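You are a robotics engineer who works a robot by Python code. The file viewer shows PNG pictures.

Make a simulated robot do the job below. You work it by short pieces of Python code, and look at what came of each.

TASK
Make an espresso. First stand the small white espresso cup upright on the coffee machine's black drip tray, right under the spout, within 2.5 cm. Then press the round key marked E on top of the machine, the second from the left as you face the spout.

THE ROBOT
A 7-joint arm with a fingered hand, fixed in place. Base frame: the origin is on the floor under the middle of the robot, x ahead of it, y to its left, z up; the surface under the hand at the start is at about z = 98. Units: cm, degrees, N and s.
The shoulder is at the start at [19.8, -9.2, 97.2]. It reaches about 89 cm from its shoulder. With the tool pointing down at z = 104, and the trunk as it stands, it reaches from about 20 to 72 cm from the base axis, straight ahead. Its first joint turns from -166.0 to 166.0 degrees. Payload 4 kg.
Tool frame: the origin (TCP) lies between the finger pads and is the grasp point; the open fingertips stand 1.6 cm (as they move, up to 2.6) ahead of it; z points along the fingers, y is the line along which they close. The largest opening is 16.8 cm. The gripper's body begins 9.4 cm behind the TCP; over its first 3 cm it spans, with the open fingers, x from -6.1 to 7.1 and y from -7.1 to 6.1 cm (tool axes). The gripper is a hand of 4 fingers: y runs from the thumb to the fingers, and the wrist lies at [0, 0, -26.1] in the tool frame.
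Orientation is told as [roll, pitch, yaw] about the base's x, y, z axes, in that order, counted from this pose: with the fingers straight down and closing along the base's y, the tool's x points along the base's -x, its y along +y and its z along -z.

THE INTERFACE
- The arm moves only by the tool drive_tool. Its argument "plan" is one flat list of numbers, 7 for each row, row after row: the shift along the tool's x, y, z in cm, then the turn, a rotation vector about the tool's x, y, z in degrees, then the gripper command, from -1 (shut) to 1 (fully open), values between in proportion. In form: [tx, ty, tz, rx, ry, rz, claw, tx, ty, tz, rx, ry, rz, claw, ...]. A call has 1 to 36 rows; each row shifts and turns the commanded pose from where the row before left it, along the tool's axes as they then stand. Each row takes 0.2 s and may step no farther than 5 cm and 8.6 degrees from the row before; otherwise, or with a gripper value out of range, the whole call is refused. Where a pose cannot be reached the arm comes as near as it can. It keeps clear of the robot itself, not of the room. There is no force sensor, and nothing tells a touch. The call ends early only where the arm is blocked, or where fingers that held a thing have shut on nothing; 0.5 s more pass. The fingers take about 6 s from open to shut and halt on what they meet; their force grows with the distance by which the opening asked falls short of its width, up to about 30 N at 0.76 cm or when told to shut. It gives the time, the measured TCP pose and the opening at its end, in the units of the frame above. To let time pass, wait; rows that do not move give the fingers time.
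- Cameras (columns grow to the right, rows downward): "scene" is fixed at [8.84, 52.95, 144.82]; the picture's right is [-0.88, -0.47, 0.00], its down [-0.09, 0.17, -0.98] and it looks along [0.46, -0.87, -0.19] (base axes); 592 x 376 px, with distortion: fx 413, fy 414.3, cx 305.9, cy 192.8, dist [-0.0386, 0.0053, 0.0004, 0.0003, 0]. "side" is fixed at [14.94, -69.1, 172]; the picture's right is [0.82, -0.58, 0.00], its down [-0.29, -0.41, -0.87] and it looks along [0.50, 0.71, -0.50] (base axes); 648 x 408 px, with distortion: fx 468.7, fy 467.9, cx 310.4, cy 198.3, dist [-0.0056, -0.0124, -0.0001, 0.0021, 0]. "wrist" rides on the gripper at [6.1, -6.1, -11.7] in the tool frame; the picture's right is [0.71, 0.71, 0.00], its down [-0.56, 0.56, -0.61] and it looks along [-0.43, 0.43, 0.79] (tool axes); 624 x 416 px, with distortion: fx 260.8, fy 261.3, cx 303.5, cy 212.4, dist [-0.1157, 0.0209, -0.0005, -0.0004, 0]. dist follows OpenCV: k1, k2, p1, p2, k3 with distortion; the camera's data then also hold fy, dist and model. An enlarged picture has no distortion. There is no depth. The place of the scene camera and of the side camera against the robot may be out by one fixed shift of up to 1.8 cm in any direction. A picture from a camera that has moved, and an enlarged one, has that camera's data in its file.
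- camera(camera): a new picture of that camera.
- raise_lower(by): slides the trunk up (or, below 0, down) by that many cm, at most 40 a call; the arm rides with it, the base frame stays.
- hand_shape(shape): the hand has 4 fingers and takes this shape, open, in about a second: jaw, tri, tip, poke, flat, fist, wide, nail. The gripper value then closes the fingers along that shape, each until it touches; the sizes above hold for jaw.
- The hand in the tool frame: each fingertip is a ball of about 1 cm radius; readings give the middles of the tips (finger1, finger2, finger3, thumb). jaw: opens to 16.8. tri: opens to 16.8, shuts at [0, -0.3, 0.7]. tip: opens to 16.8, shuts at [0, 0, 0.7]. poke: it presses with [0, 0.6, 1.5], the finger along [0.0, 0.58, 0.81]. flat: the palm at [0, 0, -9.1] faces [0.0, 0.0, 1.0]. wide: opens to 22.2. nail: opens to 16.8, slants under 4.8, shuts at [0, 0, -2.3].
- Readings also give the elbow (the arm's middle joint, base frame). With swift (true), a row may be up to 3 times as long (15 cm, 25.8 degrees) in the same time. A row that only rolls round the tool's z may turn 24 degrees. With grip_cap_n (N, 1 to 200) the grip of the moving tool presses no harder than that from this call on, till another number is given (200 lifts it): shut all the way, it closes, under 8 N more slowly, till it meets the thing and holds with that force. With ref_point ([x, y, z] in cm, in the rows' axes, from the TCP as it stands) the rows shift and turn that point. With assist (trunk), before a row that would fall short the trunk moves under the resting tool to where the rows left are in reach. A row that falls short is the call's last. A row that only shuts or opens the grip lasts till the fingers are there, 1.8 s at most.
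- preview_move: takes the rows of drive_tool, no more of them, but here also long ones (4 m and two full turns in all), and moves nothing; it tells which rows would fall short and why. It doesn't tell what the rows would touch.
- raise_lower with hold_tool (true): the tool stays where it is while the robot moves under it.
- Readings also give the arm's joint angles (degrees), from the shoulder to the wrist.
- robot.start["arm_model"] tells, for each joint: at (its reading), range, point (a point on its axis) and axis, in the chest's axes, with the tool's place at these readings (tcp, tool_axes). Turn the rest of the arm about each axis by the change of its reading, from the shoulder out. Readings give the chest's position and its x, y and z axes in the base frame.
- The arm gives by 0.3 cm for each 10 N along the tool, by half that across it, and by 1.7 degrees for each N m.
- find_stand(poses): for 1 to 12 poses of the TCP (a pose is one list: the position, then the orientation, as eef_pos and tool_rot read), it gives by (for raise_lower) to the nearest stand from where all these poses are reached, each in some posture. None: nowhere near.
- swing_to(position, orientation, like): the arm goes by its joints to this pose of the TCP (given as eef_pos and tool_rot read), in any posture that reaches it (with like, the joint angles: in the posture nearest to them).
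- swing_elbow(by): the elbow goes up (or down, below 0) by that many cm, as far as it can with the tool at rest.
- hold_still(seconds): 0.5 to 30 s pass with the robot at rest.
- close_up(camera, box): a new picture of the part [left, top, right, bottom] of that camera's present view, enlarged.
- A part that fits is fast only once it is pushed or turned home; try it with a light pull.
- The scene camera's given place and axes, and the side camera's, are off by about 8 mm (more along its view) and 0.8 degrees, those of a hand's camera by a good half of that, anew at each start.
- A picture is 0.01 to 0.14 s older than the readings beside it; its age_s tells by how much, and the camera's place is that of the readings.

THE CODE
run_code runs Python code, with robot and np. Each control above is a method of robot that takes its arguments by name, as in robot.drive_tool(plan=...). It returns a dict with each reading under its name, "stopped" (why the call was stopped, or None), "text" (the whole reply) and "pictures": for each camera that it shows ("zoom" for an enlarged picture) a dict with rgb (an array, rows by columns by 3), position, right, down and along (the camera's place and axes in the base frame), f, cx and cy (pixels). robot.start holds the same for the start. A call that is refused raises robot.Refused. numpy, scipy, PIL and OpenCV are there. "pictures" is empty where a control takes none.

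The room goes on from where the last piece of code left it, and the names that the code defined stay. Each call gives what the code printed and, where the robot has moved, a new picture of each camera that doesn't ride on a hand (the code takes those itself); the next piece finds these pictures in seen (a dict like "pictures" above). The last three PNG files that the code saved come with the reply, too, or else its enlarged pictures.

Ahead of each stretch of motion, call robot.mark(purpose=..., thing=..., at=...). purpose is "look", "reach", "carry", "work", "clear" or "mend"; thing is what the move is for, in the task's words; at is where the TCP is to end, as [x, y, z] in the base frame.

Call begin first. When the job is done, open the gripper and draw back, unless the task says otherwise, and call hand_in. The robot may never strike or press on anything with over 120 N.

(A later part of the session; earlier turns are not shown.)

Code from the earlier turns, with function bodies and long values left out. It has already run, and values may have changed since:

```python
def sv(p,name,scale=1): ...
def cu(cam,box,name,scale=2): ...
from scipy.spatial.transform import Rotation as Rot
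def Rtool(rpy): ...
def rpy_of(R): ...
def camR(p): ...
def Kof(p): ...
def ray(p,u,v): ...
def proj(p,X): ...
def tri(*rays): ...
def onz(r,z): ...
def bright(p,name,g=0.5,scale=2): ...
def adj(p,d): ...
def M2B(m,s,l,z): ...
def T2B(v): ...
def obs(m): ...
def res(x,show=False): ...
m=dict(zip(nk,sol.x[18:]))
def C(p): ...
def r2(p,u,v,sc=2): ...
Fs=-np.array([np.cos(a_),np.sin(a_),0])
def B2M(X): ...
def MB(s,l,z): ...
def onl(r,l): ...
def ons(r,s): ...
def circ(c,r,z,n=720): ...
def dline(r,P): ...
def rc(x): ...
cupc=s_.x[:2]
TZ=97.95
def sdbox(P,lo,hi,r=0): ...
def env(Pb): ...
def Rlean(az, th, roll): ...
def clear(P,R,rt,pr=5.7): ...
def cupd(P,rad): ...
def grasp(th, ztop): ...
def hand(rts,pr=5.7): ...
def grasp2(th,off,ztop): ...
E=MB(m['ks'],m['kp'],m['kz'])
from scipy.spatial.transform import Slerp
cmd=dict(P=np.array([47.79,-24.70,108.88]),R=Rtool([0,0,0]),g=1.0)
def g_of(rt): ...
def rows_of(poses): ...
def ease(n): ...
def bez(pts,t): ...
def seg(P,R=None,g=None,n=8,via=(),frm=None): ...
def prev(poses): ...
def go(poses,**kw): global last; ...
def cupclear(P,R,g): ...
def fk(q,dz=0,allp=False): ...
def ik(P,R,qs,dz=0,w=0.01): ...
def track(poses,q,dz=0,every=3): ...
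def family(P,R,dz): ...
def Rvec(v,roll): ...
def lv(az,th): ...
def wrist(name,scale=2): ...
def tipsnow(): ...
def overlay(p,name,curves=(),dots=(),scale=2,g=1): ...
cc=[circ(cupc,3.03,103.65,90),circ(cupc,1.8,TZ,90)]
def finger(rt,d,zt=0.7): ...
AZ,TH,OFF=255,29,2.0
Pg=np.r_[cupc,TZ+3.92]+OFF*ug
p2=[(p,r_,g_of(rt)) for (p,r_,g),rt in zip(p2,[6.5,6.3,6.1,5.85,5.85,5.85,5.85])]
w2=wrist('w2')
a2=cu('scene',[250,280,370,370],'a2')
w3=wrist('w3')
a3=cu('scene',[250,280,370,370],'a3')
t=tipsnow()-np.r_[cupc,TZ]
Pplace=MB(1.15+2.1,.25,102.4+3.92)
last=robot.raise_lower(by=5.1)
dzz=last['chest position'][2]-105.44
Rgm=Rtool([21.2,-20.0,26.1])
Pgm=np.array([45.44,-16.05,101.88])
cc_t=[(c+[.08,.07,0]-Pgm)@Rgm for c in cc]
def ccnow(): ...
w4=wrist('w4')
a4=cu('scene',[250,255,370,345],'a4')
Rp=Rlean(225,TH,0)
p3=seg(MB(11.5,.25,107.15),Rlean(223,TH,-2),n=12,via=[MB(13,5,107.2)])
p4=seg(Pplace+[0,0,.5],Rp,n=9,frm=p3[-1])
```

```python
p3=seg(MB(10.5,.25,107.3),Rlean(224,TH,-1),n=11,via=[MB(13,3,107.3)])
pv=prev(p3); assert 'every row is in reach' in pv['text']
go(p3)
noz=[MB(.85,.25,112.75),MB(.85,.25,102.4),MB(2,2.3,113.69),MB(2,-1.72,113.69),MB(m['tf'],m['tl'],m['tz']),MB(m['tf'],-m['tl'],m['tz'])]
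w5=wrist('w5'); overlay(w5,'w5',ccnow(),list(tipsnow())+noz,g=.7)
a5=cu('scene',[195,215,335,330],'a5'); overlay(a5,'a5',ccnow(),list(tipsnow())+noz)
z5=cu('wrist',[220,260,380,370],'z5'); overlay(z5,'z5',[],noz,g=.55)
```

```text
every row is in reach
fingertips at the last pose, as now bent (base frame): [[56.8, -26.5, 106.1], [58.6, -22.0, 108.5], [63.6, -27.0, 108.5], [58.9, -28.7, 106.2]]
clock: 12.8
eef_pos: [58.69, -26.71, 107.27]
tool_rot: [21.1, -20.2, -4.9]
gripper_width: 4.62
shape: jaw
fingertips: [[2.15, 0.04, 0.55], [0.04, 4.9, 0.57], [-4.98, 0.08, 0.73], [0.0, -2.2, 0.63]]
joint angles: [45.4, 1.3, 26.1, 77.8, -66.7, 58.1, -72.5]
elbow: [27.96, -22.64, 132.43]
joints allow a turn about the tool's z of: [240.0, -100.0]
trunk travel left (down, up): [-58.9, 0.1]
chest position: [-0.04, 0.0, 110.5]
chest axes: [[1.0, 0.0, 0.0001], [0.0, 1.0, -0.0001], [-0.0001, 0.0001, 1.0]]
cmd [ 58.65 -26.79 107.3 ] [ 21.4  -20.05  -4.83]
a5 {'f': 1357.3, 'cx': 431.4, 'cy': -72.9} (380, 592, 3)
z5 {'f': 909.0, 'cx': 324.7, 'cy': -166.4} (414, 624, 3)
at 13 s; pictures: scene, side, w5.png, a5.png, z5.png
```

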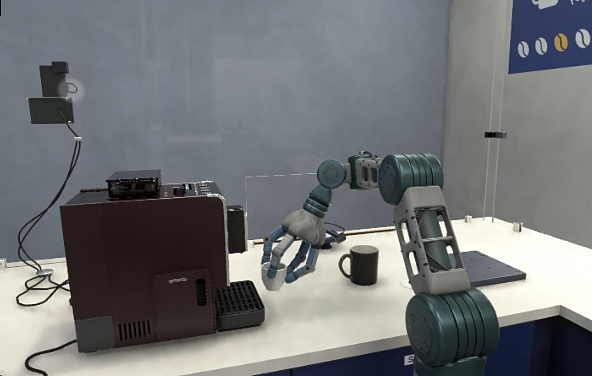

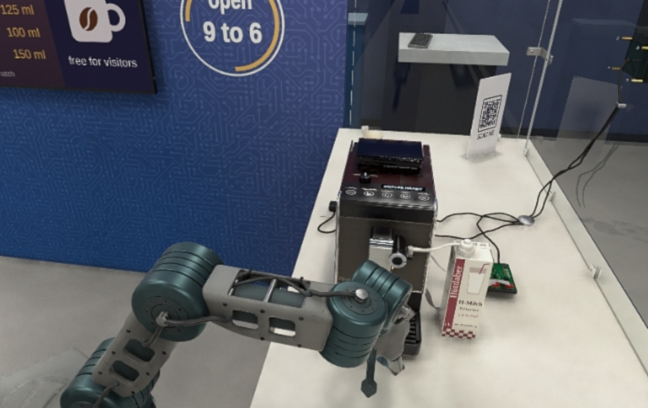

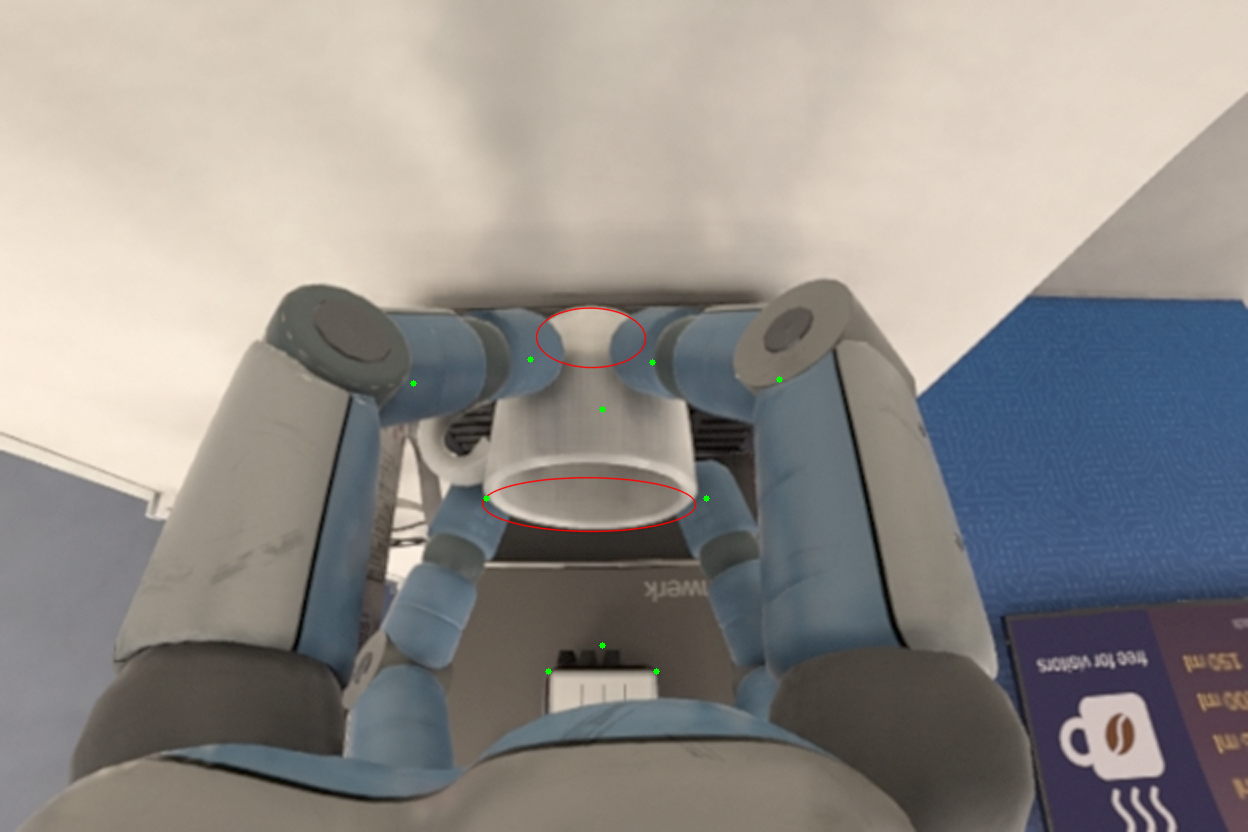

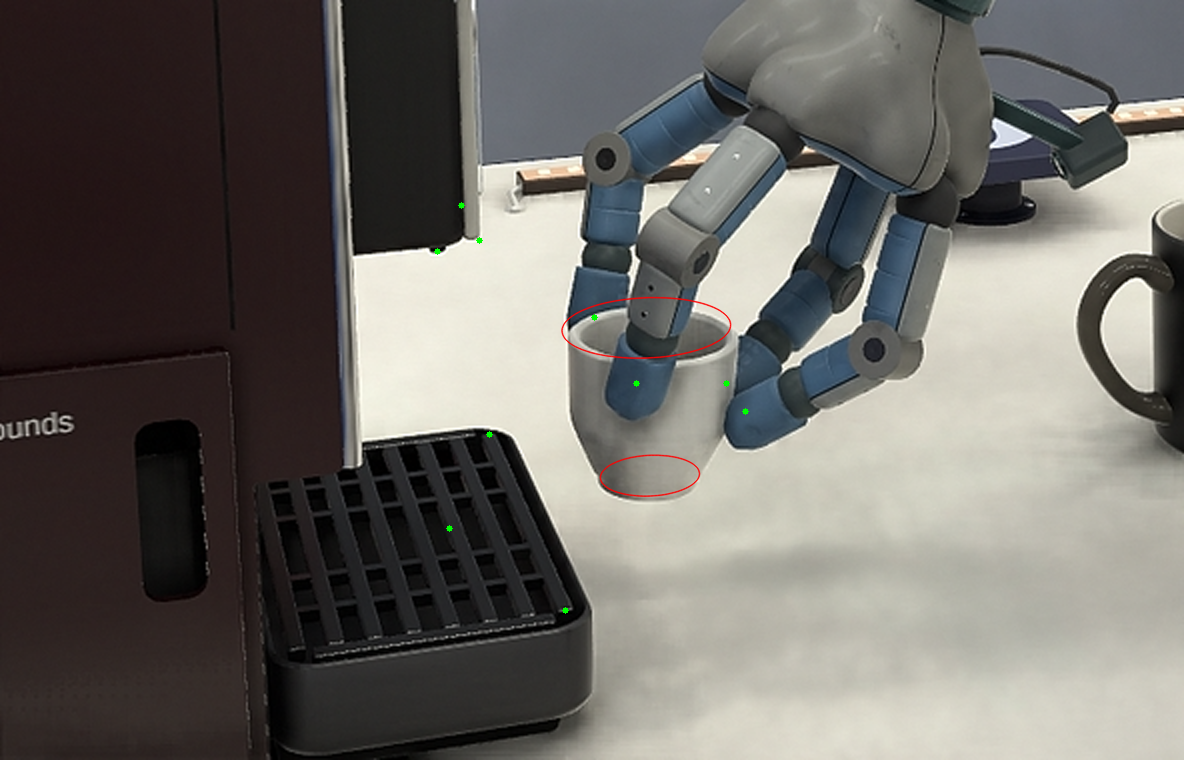

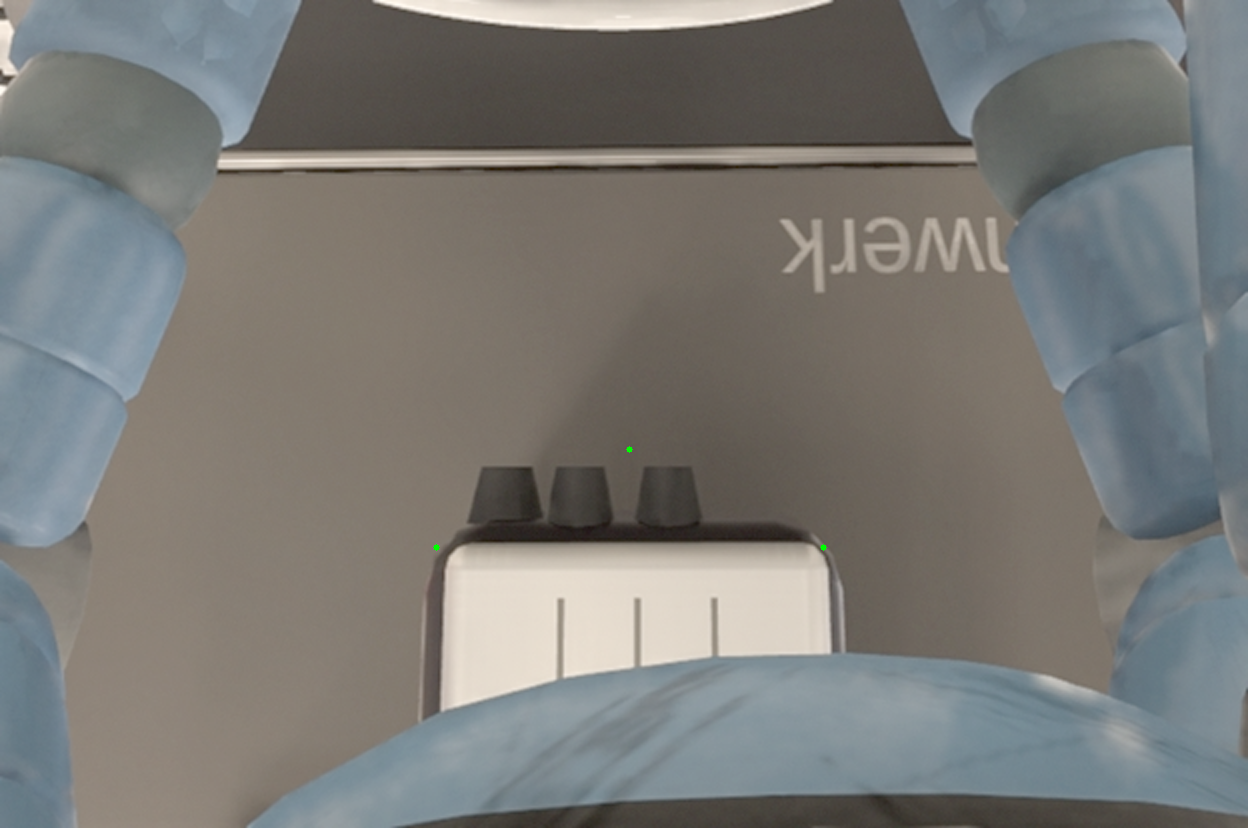

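```python
print('nozzle',B2M(tri(r2(z5,668,467),r2(zs4,689,429))[0]), ons(r2(z5,580,467),.8), ons(r2(z5,507,467),.8))
Rp=Rlean(225,28.5,0); Pplace=MB(3.25,.2,106.35)
p4=seg(Pplace,Rp,n=12,via=[MB(4.5,.2,107.3),MB(3.25,.2,107.3),MB(3.25,.2,107.0)])
for p in p4: print(B2M(p[0]),clear(p[0],p[1],[2.2,5,5,2.2]))
pv=prev(p4); assert 'every row is in reach' in pv['text']
robot.mark(purpose='carry',thing='small white espresso cup',at=[float(v) for v in Pplace])
go(p4); print(B2M(last['eef_pos']))
w6=wrist('w6'); overlay(w6,'w6',ccnow(),noz,g=.7)
a6=cu('scene',[195,205,305,320],'a6'); bright(a6,'a6.png',.7)
a7=cu('scene',[212,262,282,312],'a7'); overlay(a7,'a7',[circ(MB(.8,.2,0),1.8,102.4,60)],[],g=.7)
```

```text
nozzle [  0.8    0.69 112.9 ] [  0.8   -0.3  112.94] [  0.8   -1.12 112.93]
[  9.54   0.24 107.3 ] {'f': ('spout', 4.59), 'palm': ('froth', 6.69), 'cam': ('table', 13.91)}
[  8.25   0.23 107.3 ] {'f': ('spout', 3.52), 'palm': ('froth', 5.43), 'cam': ('table', 13.92)}
[  6.89   0.22 107.29] {'f': ('spout', 2.53), 'palm': ('froth', 4.1), 'cam': ('table', 13.92)}
[  5.66   0.21 107.27] {'f': ('spout', 1.86), 'palm': ('froth', 2.94), 'cam': ('table', 13.92)}
[  4.69   0.21 107.23] {'f': ('spout', 1.57), 'palm': ('froth', 2.06), 'cam': ('table', 13.89)}
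[  4.02   0.2  107.17] {'f': ('spout', 1.44), 'palm': ('spout', 1.41), 'cam': ('table', 13.83)}
[  3.6    0.2  107.06] {'f': ('spout', 1.3), 'palm': ('spout', 0.98), 'cam': ('spout', 13.49)}
[  3.38   0.2  106.93] {'f': ('spout', 1.21), 'palm': ('spout', 0.75), 'cam': ('spout', 13.27)}
[  3.29   0.2  106.77] {'f': ('spout', 1.17), 'palm': ('spout', 0.65), 'cam': ('spout', 13.18)}
[  3.26   0.2  106.6 ] {'f': ('spout', 1.16), 'palm': ('spout', 0.61), 'cam': ('spout', 13.15)}
[  3.25   0.2  106.46] {'f': ('spout', 1.16), 'palm': ('spout', 0.6), 'cam': ('spout', 13.14)}
[  3.25   0.2  106.35] {'f': ('spout', 1.16), 'palm': ('spout', 0.59), 'cam': ('table', 13.08)}
every row is in reach
fingertips at the last pose, as now bent (base frame): [[61.9, -21.4, 105.2], [63.7, -17.0, 107.6], [68.7, -21.8, 107.5], [64.1, -23.6, 105.2]]
clock: 15.7
eef_pos: [63.74, -21.8, 106.63]
tool_rot: [20.9, -19.6, -3.7]
gripper_width: 4.62
shape: jaw
fingertips: [[2.15, 0.04, 0.55], [0.04, 4.9, 0.57], [-4.98, 0.08, 0.73], [0.0, -2.2, 0.63]]
joint angles: [39.3, -1.1, 29.2, 73.8, -61.7, 57.6, -69.7]
elbow: [31.51, -20.3, 131.58]
joints allow a turn about the tool's z of: [240.0, -130.0]
trunk travel left (down, up): [-58.9, 0.1]
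chest position: [-0.03, -0.02, 110.5]
chest axes: [[1.0, 0.0, 0.0], [0.0, 1.0, 0.0001], [0.0, -0.0001, 1.0]]
cmd [ 63.83 -21.71 106.35] [ 21.   -19.72  -3.69]
[  3.38   0.2  106.63]
a6 {'f': 1358.3, 'cx': 481.0, 'cy': -40.0} (380, 592, 3)
a7 {'f': 3118.5, 'cx': 742.7, 'cy': -521.8} (380, 592, 3)
at 16 s; pictures: scene, side, w6.png, a6.png, a7.png
```

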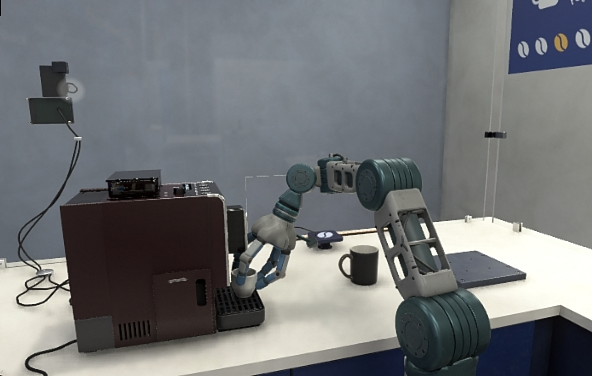

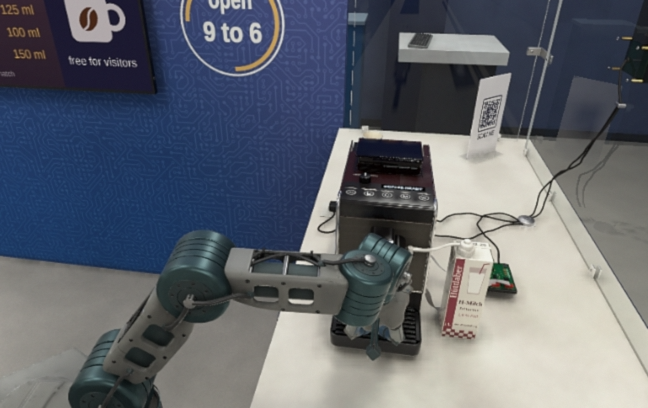

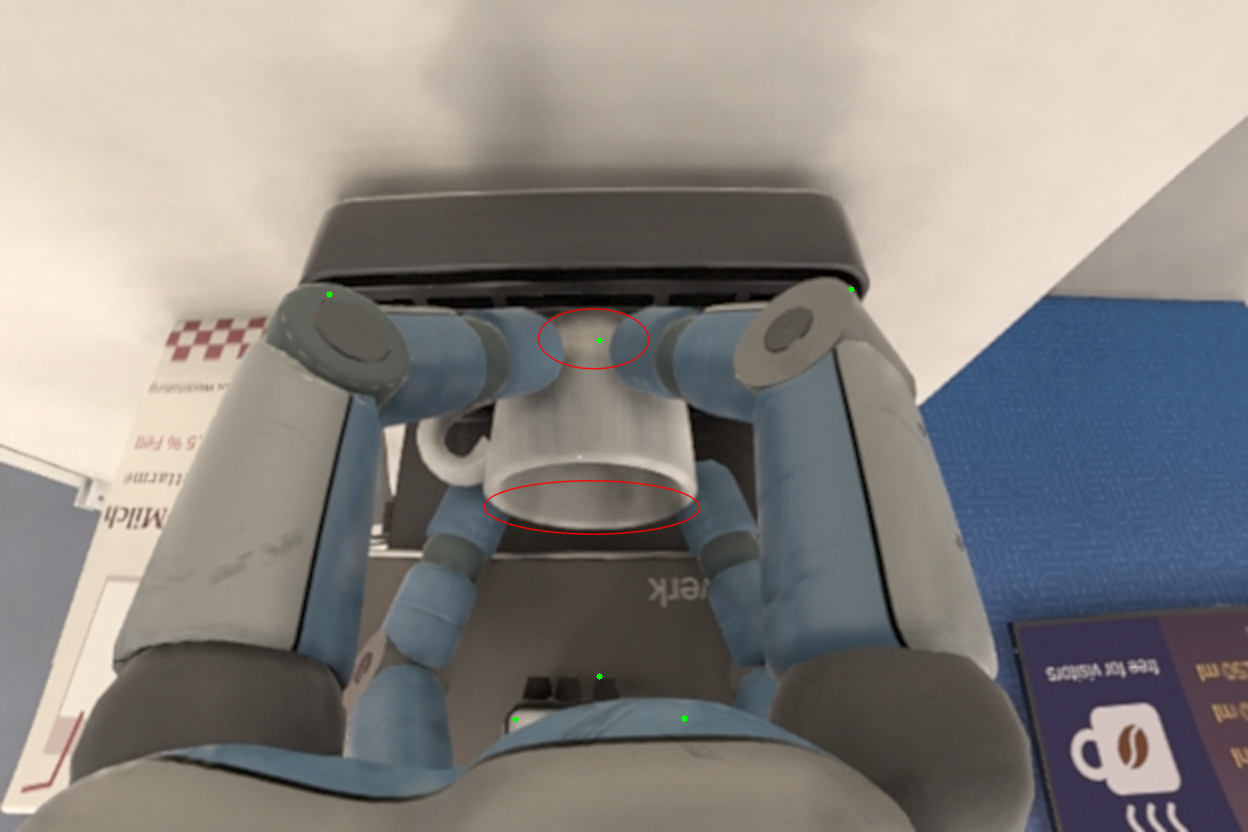

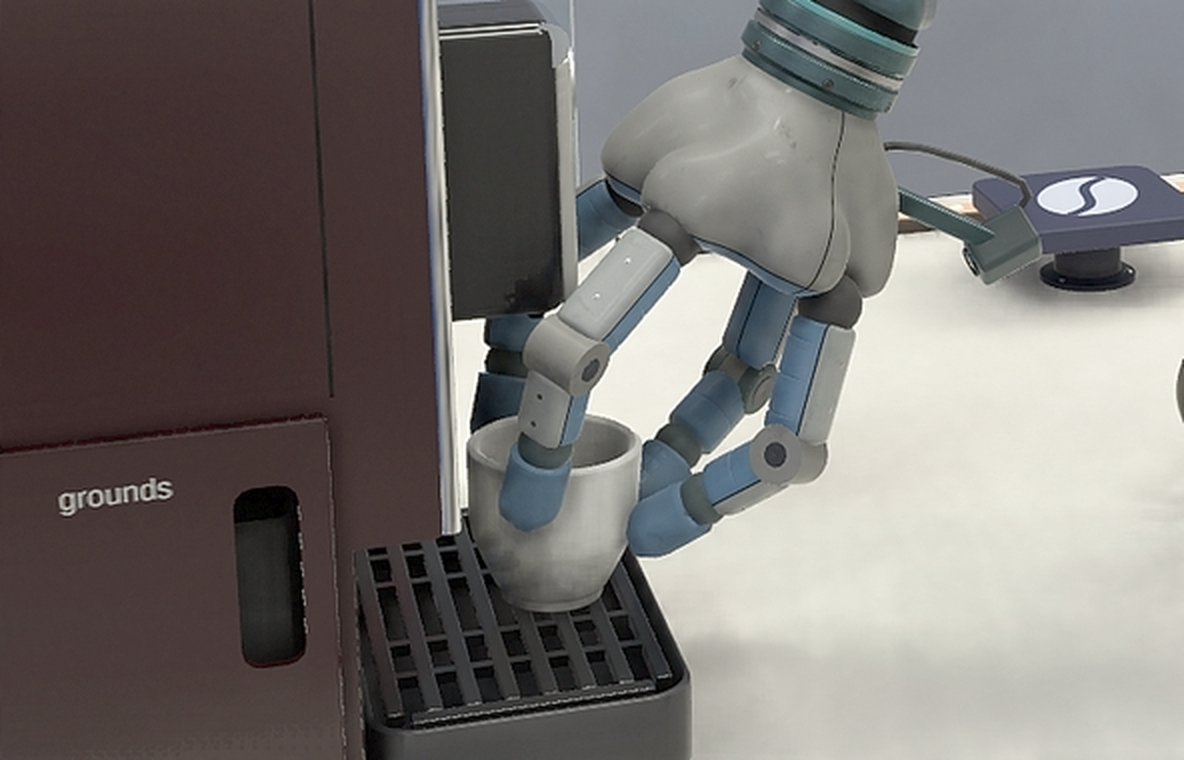

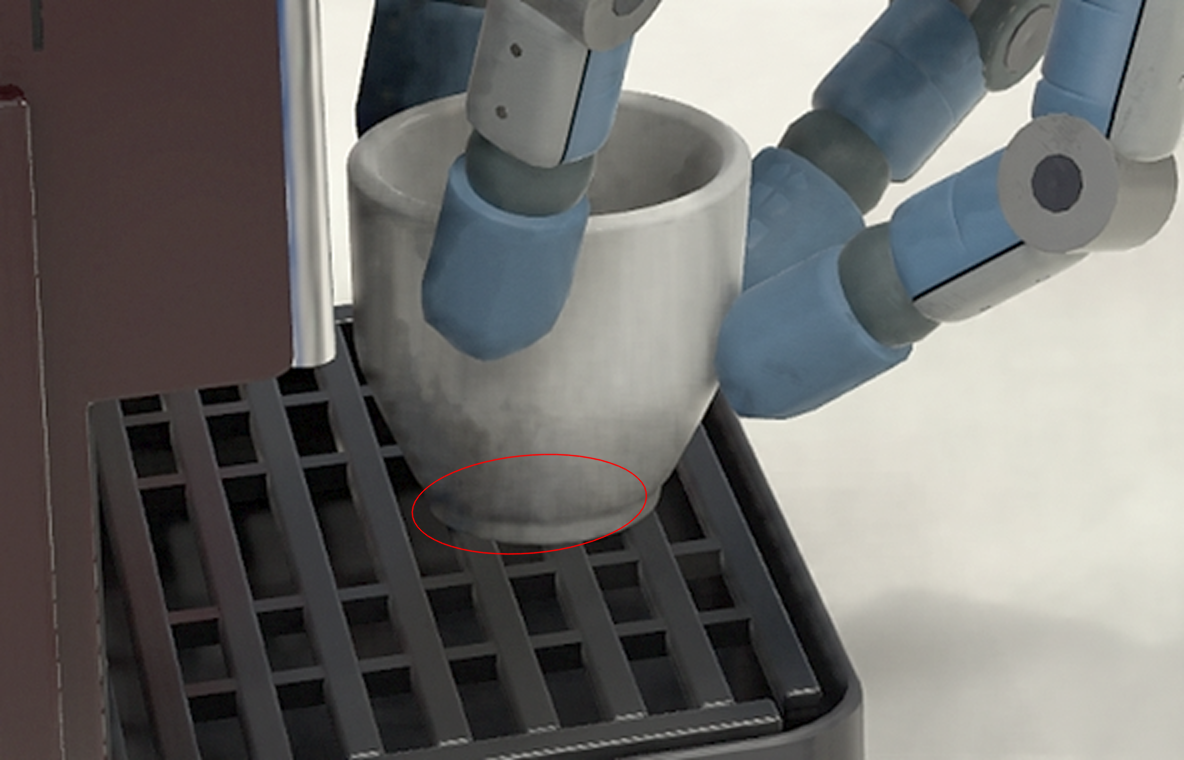

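```python
qn=np.array(last['joint angles'])
for az in (175,185,195):
  for th in (48,54,60):
    R=Rlean(az,th,az-180+65); P=E-R@[0,.6,1.5]
    out=[]
    for dz_ in (0,3):
        q,e=ik(P+[0,0,dz_],R,np.array([20,0,25,40,-20,60,-150.]),5.35); out.append((q.round(0),round(e,2)))
    print(az,th,R@[0,.58,.81],out)
cupP=MB(1.05,.2,102.4)
hd=np.array([np.cos(np.radians(339-30)),np.sin(np.radians(339-30)),0])
handle=np.array([cupP+hd*r_+[0,0,z] for r_,z in [(3.2,4.7),(3.6,4.9),(4.1,4.95),(4.6,4.7),(4.85,4.1),(4.7,3.4),(4.1,2.7),(3.2,2.1)]])
def cupclear2(P,R,rt):
    pts,rad=hand(rt)['f']; W=P+pts@R.T
    return round(float(cupd(W-cupP,rad)[0]),2), round(float((np.linalg.norm(W[:,None]-handle[None],axis=2)-rad[:,None]).min()-.45),2)
Rk=Rlean(185,54,70); Pk=E-Rk@[0,.6,1.5]; Pst=Pk+[-6.5,-1,4.5]
gO=g_of(6.05)
f0=(cmd['P'],cmd['R'],gO)
P1=cmd['P']+Fs*1.5+[0,0,2.4]
p5=[(cmd['P']+(P1-cmd['P'])*t,cmd['R'],gO) for t in (.2,.55,1)]
n=16; tt=np.arange(1,n+1)/n; tt=0.75*tt+ (3-2*.75-.3)*tt**2+(.75+.3-2)*tt**3
sl=Slerp([0,1],Rot.from_matrix([cmd['R'],Rk]))
p5+=[(bez([P1,P1+Fs*7+[0,0,5],Pst+Fs*10+[0,0,-2],Pst],t),sl(min(1,t**1.25)).as_matrix(),gO) for t in tt]
for p in [f0]+p5: print(B2M(p[0]),clear(p[0],p[1],6.05),cupclear2(p[0],p[1],6.05))
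prev([f0]+p5); track(p5,qn,5.35); print(np.abs(rows_of(p5)).max(0))
```

```text
175 48 [ 0.27  0.22 -0.93] [(array([  16.,    2.,   -6.,   82.,  -18.,   56., -149.]), np.float64(0.03)), (array([  18.,    0.,   -3.,   72.,  -21.,   62., -145.]), np.float64(0.03))]
175 54 [ 0.37  0.21 -0.9 ] [(array([  16.,    3.,  -12.,   93.,  -16.,   45., -152.]), np.float64(0.04)), (array([  17.,    2.,  -10.,   84.,  -18.,   51., -149.]), np.float64(0.04))]
175 60 [ 0.46  0.21 -0.86] [(array([  16.,    3.,  -17.,  102.,  -15.,   35., -153.]), np.float64(0.04)), (array([  17.,    3.,  -15.,   94.,  -16.,   41., -151.]), np.float64(0.04))]
185 48 [ 0.23  0.27 -0.93] [(array([  28.,   -6.,   -1.,   76.,  -36.,   55., -143.]), np.float64(0.03)), (array([  34.,  -13.,    5.,   62.,  -42.,   62., -134.]), np.float64(0.02))]
185 54 [ 0.32  0.27 -0.9 ] [(array([  27.,   -3.,   -7.,   88.,  -33.,   44., -148.]), np.float64(0.04)), (array([  29.,   -6.,   -4.,   78.,  -37.,   50., -143.]), np.float64(0.03))]
185 60 [ 0.42  0.28 -0.86] [(array([  28.,   -3.,  -12.,   97.,  -32.,   34., -152.]), np.float64(0.04)), (array([  29.,   -4.,  -10.,   89.,  -34.,   39., -148.]), np.float64(0.04))]
195 48 [ 0.18  0.3  -0.93] [(array([  38.,  -12.,    9.,   63.,  -57.,   54., -134.]), np.float64(0.02)), (array([  42.,  -18.,   17.,   43.,  -68.,   59., -118.]), np.float64(0.85))]
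195 54 [ 0.27  0.33 -0.9 ] [(array([  36.,   -7.,    1.,   78.,  -50.,   43., -145.]), np.float64(0.03)), (array([  39.,  -11.,    6.,   64.,  -57.,   49., -135.]), np.float64(0.02))]
195 60 [ 0.36  0.35 -0.86] [(array([  36.,   -6.,   -4.,   89.,  -48.,   33., -151.]), np.float64(0.04)), (array([  38.,   -8.,   -1.,   79.,  -51.,   38., -144.]), np.float64(0.03))]
[  3.25   0.2  106.35] {'f': ('spout', 1.25), 'palm': ('spout', 0.59), 'cam': ('table', 13.08)} (0.65, 0.91)
[  3.55   0.2  106.83] {'f': ('spout', 1.39), 'palm': ('spout', 0.89), 'cam': ('spout', 13.43)} (0.55, 0.77)
[  4.08   0.2  107.67] {'f': ('froth', 1.61), 'palm': ('froth', 1.28), 'cam': ('spout', 13.95)} (0.69, 0.86)
[  4.75   0.2  108.75] {'f': ('froth', 1.29), 'palm': ('froth', 1.73), 'cam': ('spout', 14.62)} (1.38, 1.5)
[  5.76   0.26 109.62] {'f': ('froth', 1.1), 'palm': ('froth', 2.71), 'cam': ('froth', 15.42)} (2.12, 2.36)
[  6.74   0.45 110.87] {'f': ('froth', 0.2), 'palm': ('froth', 3.83), 'cam': ('froth', 16.2)} (3.32, 3.87)
[  7.6    0.81 112.5 ] {'f': ('spout', 0.49), 'palm': ('spout', 4.83), 'cam': ('froth', 16.92)} (4.95, 5.86)
[  8.28   1.34 114.5 ] {'f': ('froth', 0.47), 'palm': ('spout', 5.96), 'cam': ('froth', 17.54)} (6.9, 8.22)
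[  8.69   2.02 116.8 ] {'f': ('froth', 0.39), 'palm': ('spout', 7.57), 'cam': ('froth', 18.11)} (9.07, 10.89)
[  8.82   2.81 119.32] {'f': ('spout', 0.63), 'palm': ('spout', 9.55), 'cam': ('spout', 18.59)} (11.32, 13.39)
[  8.62   3.67 121.92] {'f': ('spout', 1.08), 'palm': ('body', 11.65), 'cam': ('spout', 18.99)} (13.15, 15.7)
[  8.12   4.54 124.48] {'f': ('spout', 3.1), 'palm': ('body', 12.19), 'cam': ('spout', 19.47)} (14.82, 18.03)
[  7.33   5.35 126.87] {'f': ('body', 4.04), 'palm': ('body', 12.89), 'cam': ('spout', 20.02)} (16.45, 19.43)
[  6.3    6.07 128.98] {'f': ('body', 4.05), 'palm': ('body', 13.62), 'cam': ('spout', 20.57)} (17.96, 20.69)
[  5.1    6.66 130.74] {'f': ('body', 4.6), 'palm': ('body', 14.21), 'cam': ('spout', 21.04)} (19.29, 21.78)
[  3.8    7.1  132.11] {'f': ('body', 5.3), 'palm': ('body', 14.54), 'cam': ('body', 21.13)} (20.4, 22.65)
[  2.49   7.39 133.09] {'f': ('body', 4.98), 'palm': ('body', 14.53), 'cam': ('body', 20.66)} (21.26, 23.32)
[  1.28   7.55 133.73] {'f': ('body', 4.11), 'palm': ('body', 14.24), 'cam': ('body', 20.18)} (21.69, 23.78)
[  0.26   7.61 134.1 ] {'f': ('body', 3.34), 'palm': ('body', 13.79), 'cam': ('body', 19.73)} (21.76, 24.08)
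[ -0.47   7.63 134.28] {'f': ('body', 2.77), 'palm': ('body', 13.37), 'cam': ('body', 19.38)} (21.75, 24.25)
every row is in reach
fingertips at the last pose, as now bent (base frame): [[61.3, -15.9, 133.3], [58.9, -12.0, 130.4], [62.6, -9.2, 135.7], [62.9, -14.6, 135.6]]
3 [ 41.  -1.  31.  66. -72.  60. -60.] 0.02
6 [ 43.  -0.  24.  69. -74.  61. -68.] 0.01
9 [ 45.  -0.  13.  70. -77.  62. -76.] 0.0
12 [ 44.  -1.   5.  65. -81.  61. -84.] 0.01
15 [  36.    6.   -4.   68.  -75.   56. -104.] 0.02
18 [  28.   15.  -10.   76.  -67.   50. -126.] 0.01
19 [  26.   16.  -10.   78.  -65.   49. -130.] 0.01
[2.   0.85 2.37 2.72 1.74 6.35 0.2 ]
at 16 s; pictures: scene, side
```

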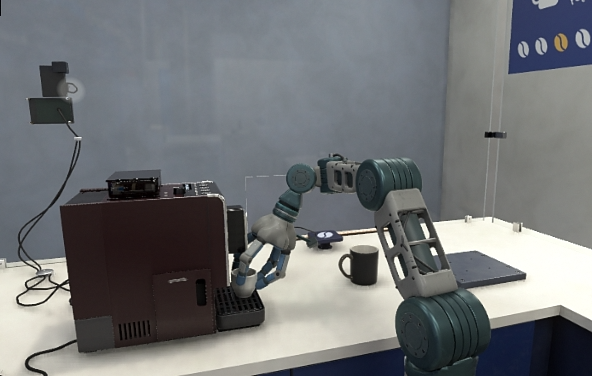

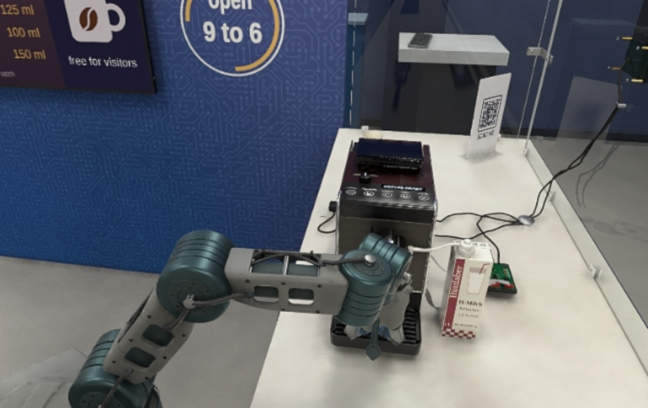

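```python
Pout=MB(11.5,1,112)
robot.mark(purpose='clear',thing='small white espresso cup',at=[float(v) for v in Pout])
go([f0])
w7=wrist('w7'); overlay(w7,'w7',[circ(cupP,3.03,108.1,90),circ(cupP,1.8,102.4,90)],list(handle),g=.7)
a8=cu('scene',[212,262,282,312],'a8'); overlay(a8,'a8',[circ(cupP,3.03,108.1,90),circ(cupP,1.8,102.4,90)],[],g=.7)
```

```text
clock: 17.4
eef_pos: [63.73, -21.8, 106.62]
tool_rot: [20.9, -19.6, -3.7]
gripper_width: 10.14
shape: jaw
fingertips: [[5.91, 0.0, 0.75], [0.0, 6.1, 0.72], [-6.16, 0.09, 0.74], [0.03, -6.0, 0.7]]
joint angles: [39.3, -1.1, 29.2, 73.9, -61.7, 57.6, -69.7]
elbow: [31.45, -20.27, 131.4]
joints allow a turn about the tool's z of: [240.0, -130.0]
trunk travel left (down, up): [-58.9, 0.1]
chest position: [-0.03, -0.02, 110.5]
chest axes: [[1.0, 0.0, 0.0], [0.0, 1.0, 0.0001], [0.0, -0.0001, 1.0]]
cmd [ 63.83 -21.71 106.35] [ 21.   -19.72  -3.69]
a8 {'f': 3118.5, 'cx': 742.7, 'cy': -521.8} (380, 592, 3)
at 17 s; pictures: scene, side, w7.png, a8.png
```

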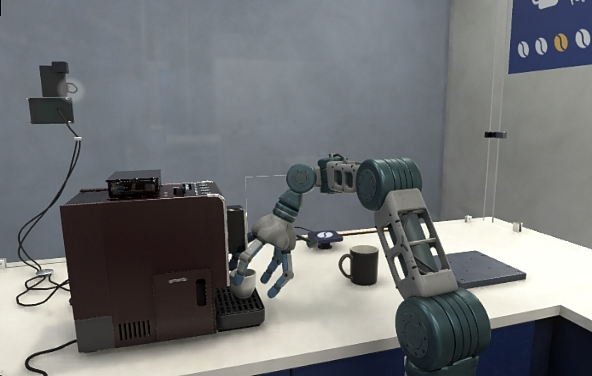

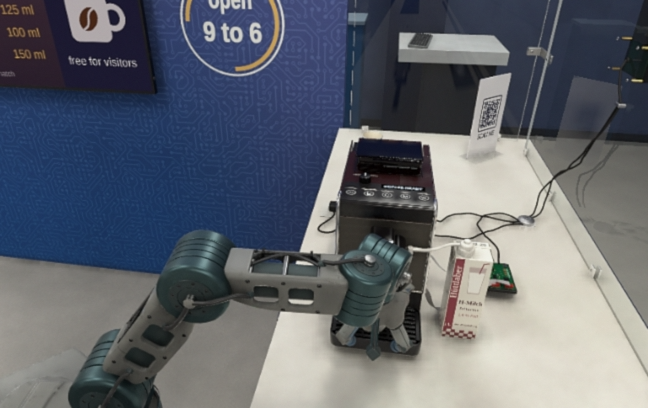

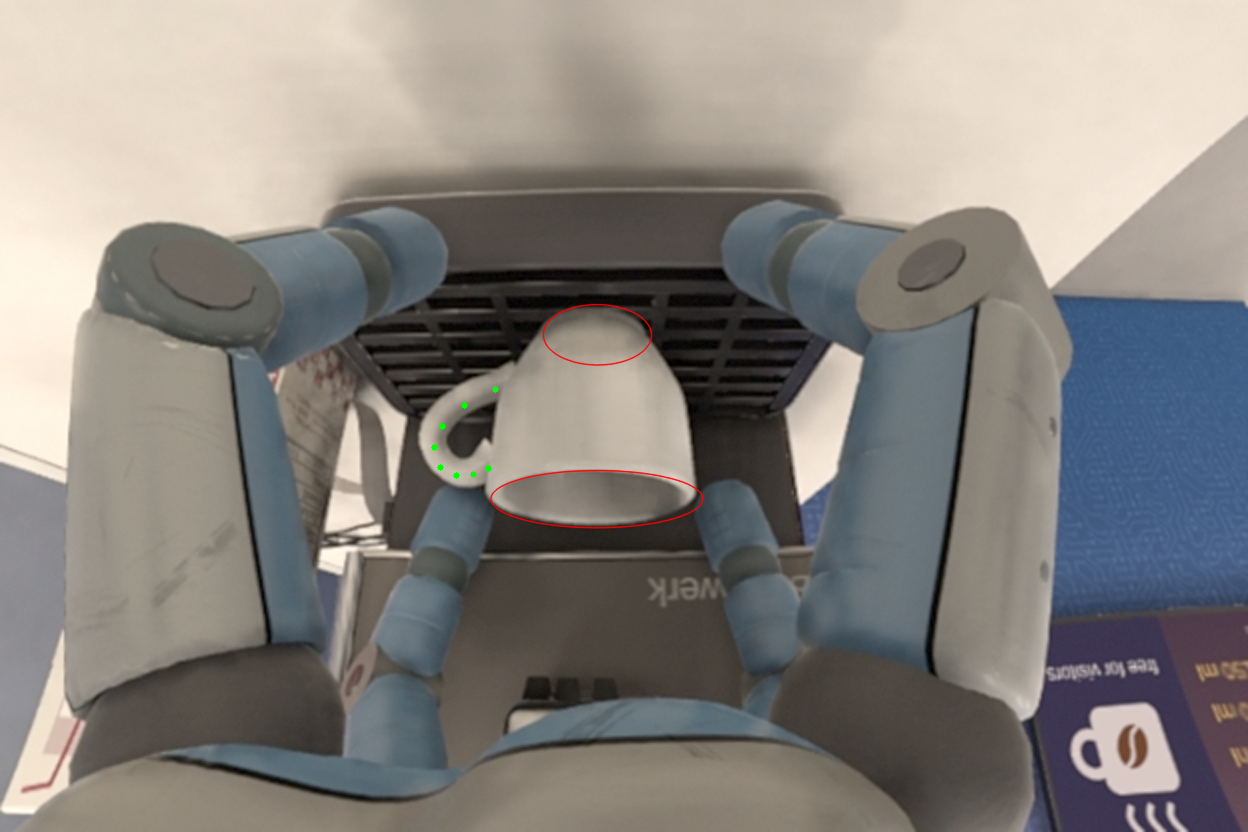

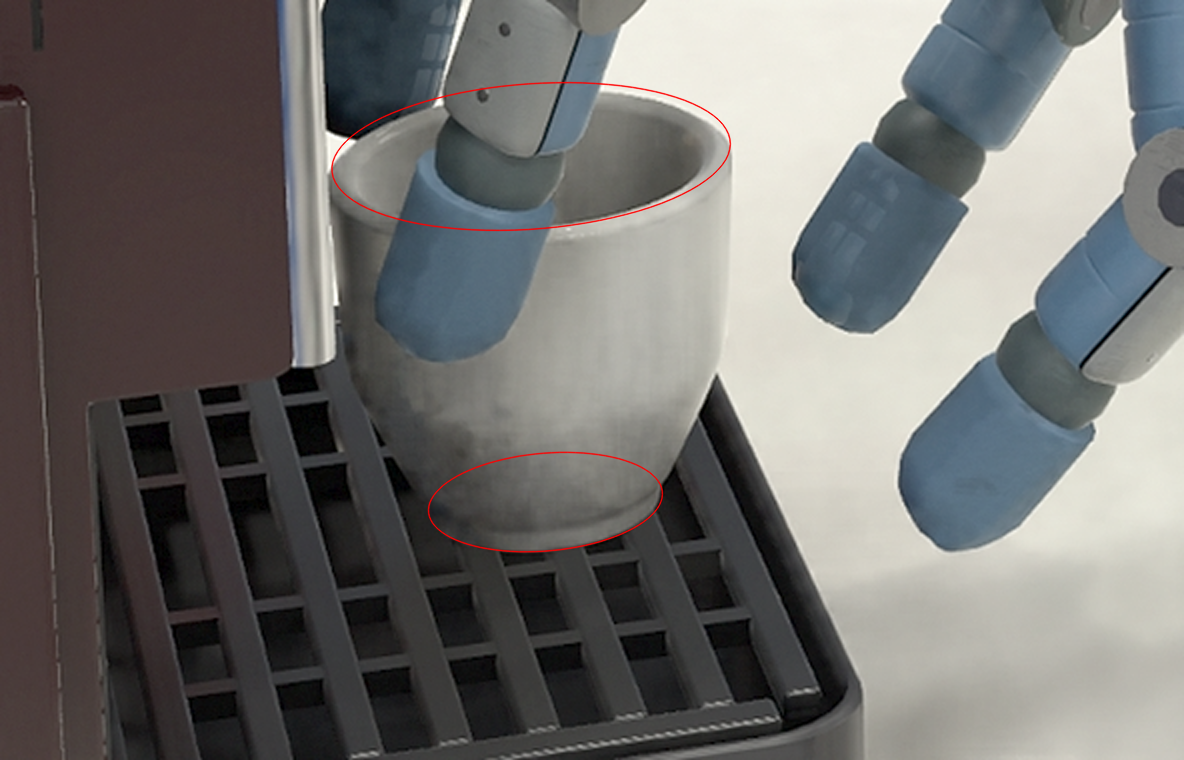

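```python
cmd['P']=np.array([63.76,-21.78,106.53])
P1=cmd['P']+Fs*1.2+[0,0,1.8]
Pout=MB(12,1.5,112); Rout=Rlean(214,34,6)
p5=[(cmd['P']+(P1-cmd['P'])*t,cmd['R'],gO) for t in (.2,.55,1)]
n=8; tt=np.arange(1,n+1)/n; tt=1.0*tt+ (3-2*1.0-.4)*tt**2+(1.0+.4-2)*tt**3
sl=Slerp([0,1],Rot.from_matrix([cmd['R'],Rout]))
p5+=[(bez([P1,P1+Fs*2+[0,0,1.8],MB(10,.2,110),Pout],t),sl(min(1,t**2)).as_matrix(),gO) for t in tt]
ok=True
for p in p5:
    c_=clear(p[0],p[1],6.05); k_=cupclear2(p[0],p[1],6.05); print(B2M(p[0]),c_,k_); ok&=min(v[1] for v in c_.values())>.7 and min(k_)>.5
pv=prev(p5); assert ok and 'every row is in reach' in pv['text']
robot.mark(purpose='clear',thing='small white espresso cup',at=[float(v) for v in Pout])
go(p5)
robot.mark(purpose='reach',thing='round key marked E',at=[float(v) for v in Pk])
last=robot.hand_shape(shape='poke'); print(last['text'])
w8=wrist('w8'); overlay(w8,'w8',[circ(cupP,3.03,108.1,90),circ(cupP,1.8,102.4,90)],list(tipsnow()),g=.7)
a9=cu('scene',[205,200,335,320],'a9'); overlay(a9,'a9',[circ(cupP,3.03,108.1,90),circ(cupP,1.8,102.4,90)],list(tipsnow()))
```

```text
[  3.59   0.2  106.89] {'f': ('spout', 1.4), 'palm': ('spout', 0.93), 'cam': ('spout', 13.46)} (0.55, 0.77)
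[  4.01   0.2  107.52] {'f': ('spout', 1.6), 'palm': ('froth', 1.28), 'cam': ('spout', 13.88)} (0.63, 0.79)
[  4.55   0.2  108.33] {'f': ('froth', 1.44), 'palm': ('froth', 1.58), 'cam': ('spout', 14.42)} (1.06, 1.17)
[  5.42   0.2  108.96] {'f': ('froth', 1.58), 'palm': ('froth', 2.4), 'cam': ('froth', 15.26)} (1.55, 1.61)
[  6.49   0.22 109.47] {'f': ('froth', 1.69), 'palm': ('froth', 3.52), 'cam': ('table', 16.11)} (2.11, 2.29)
[  7.68   0.3  109.9 ] {'f': ('froth', 2.04), 'palm': ('froth', 4.83), 'cam': ('table', 16.42)} (2.77, 3.2)
[  8.89   0.45 110.29] {'f': ('spout', 2.69), 'palm': ('froth', 6.22), 'cam': ('table', 16.65)} (3.52, 4.28)
[  9.99   0.67 110.71] {'f': ('spout', 3.24), 'palm': ('froth', 7.57), 'cam': ('table', 16.86)} (4.34, 5.42)
[ 10.9    0.95 111.16] {'f': ('spout', 3.83), 'palm': ('froth', 8.78), 'cam': ('table', 17.1)} (5.17, 6.53)
[ 11.58   1.25 111.62] {'f': ('spout', 4.36), 'palm': ('spout', 9.71), 'cam': ('table', 17.36)} (5.93, 7.48)
[ 12.    1.5 112. ] {'f': ('spout', 4.73), 'palm': ('spout', 10.26), 'cam': ('table', 17.59)} (6.49, 8.18)
every row is in reach
fingertips at the last pose, as now bent (base frame): [[51.9, -26.9, 108.4], [56.0, -20.9, 112.9], [62.4, -26.6, 114.4], [58.1, -32.4, 109.8]]
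clock: 19.9
eef_pos: [56.75, -27.06, 111.82]
tool_rot: [17.6, -29.5, 1.3]
gripper_width: 10.06
shape: jaw
fingertips: [[5.91, 0.0, 0.75], [-0.03, 5.97, 0.73], [-6.16, 0.09, 0.74], [0.03, -6.0, 0.7]]
joint angles: [47.4, 3.6, 17.0, 84.1, -69.7, 53.5, -80.7]
elbow: [24.4, -20.91, 134.6]
joints allow a turn about the tool's z of: [250.0, -90.0]
trunk travel left (down, up): [-58.9, 0.1]
chest position: [-0.03, -0.03, 110.5]
chest axes: [[1.0, 0.0, 0.0], [0.0, 1.0, 0.0002], [0.0, -0.0002, 1.0]]
cmd [ 56.71 -26.96 112.  ] [ 17.57 -29.59   1.33]
clock: 21.5
eef_pos: [56.76, -27.03, 111.81]
tool_rot: [17.6, -29.4, 1.3]
gripper_width: 0.0
shape: poke
fingertips: [[2.04, 0.01, -2.25], [0.0, 2.08, -2.19], [-2.04, -0.03, -2.38], [0.02, 0.05, 0.58]]
joint angles: [47.4, 3.6, 17.1, 83.9, -69.8, 53.6, -80.6]
elbow: [24.13, -20.94, 134.58]
trunk travel left (down, up): [-58.9, 0.1]
chest position: [-0.03, -0.02, 110.5]
chest axes: [[1.0, 0.0, 0.0], [0.0, 1.0, 0.0001], [0.0, -0.0001, 1.0]]
a9 {'f': 1303.3, 'cx': 410.0, 'cy': -22.8} (380, 592, 3)
at 22 s; pictures: scene, side, w8.png, a9.png
```

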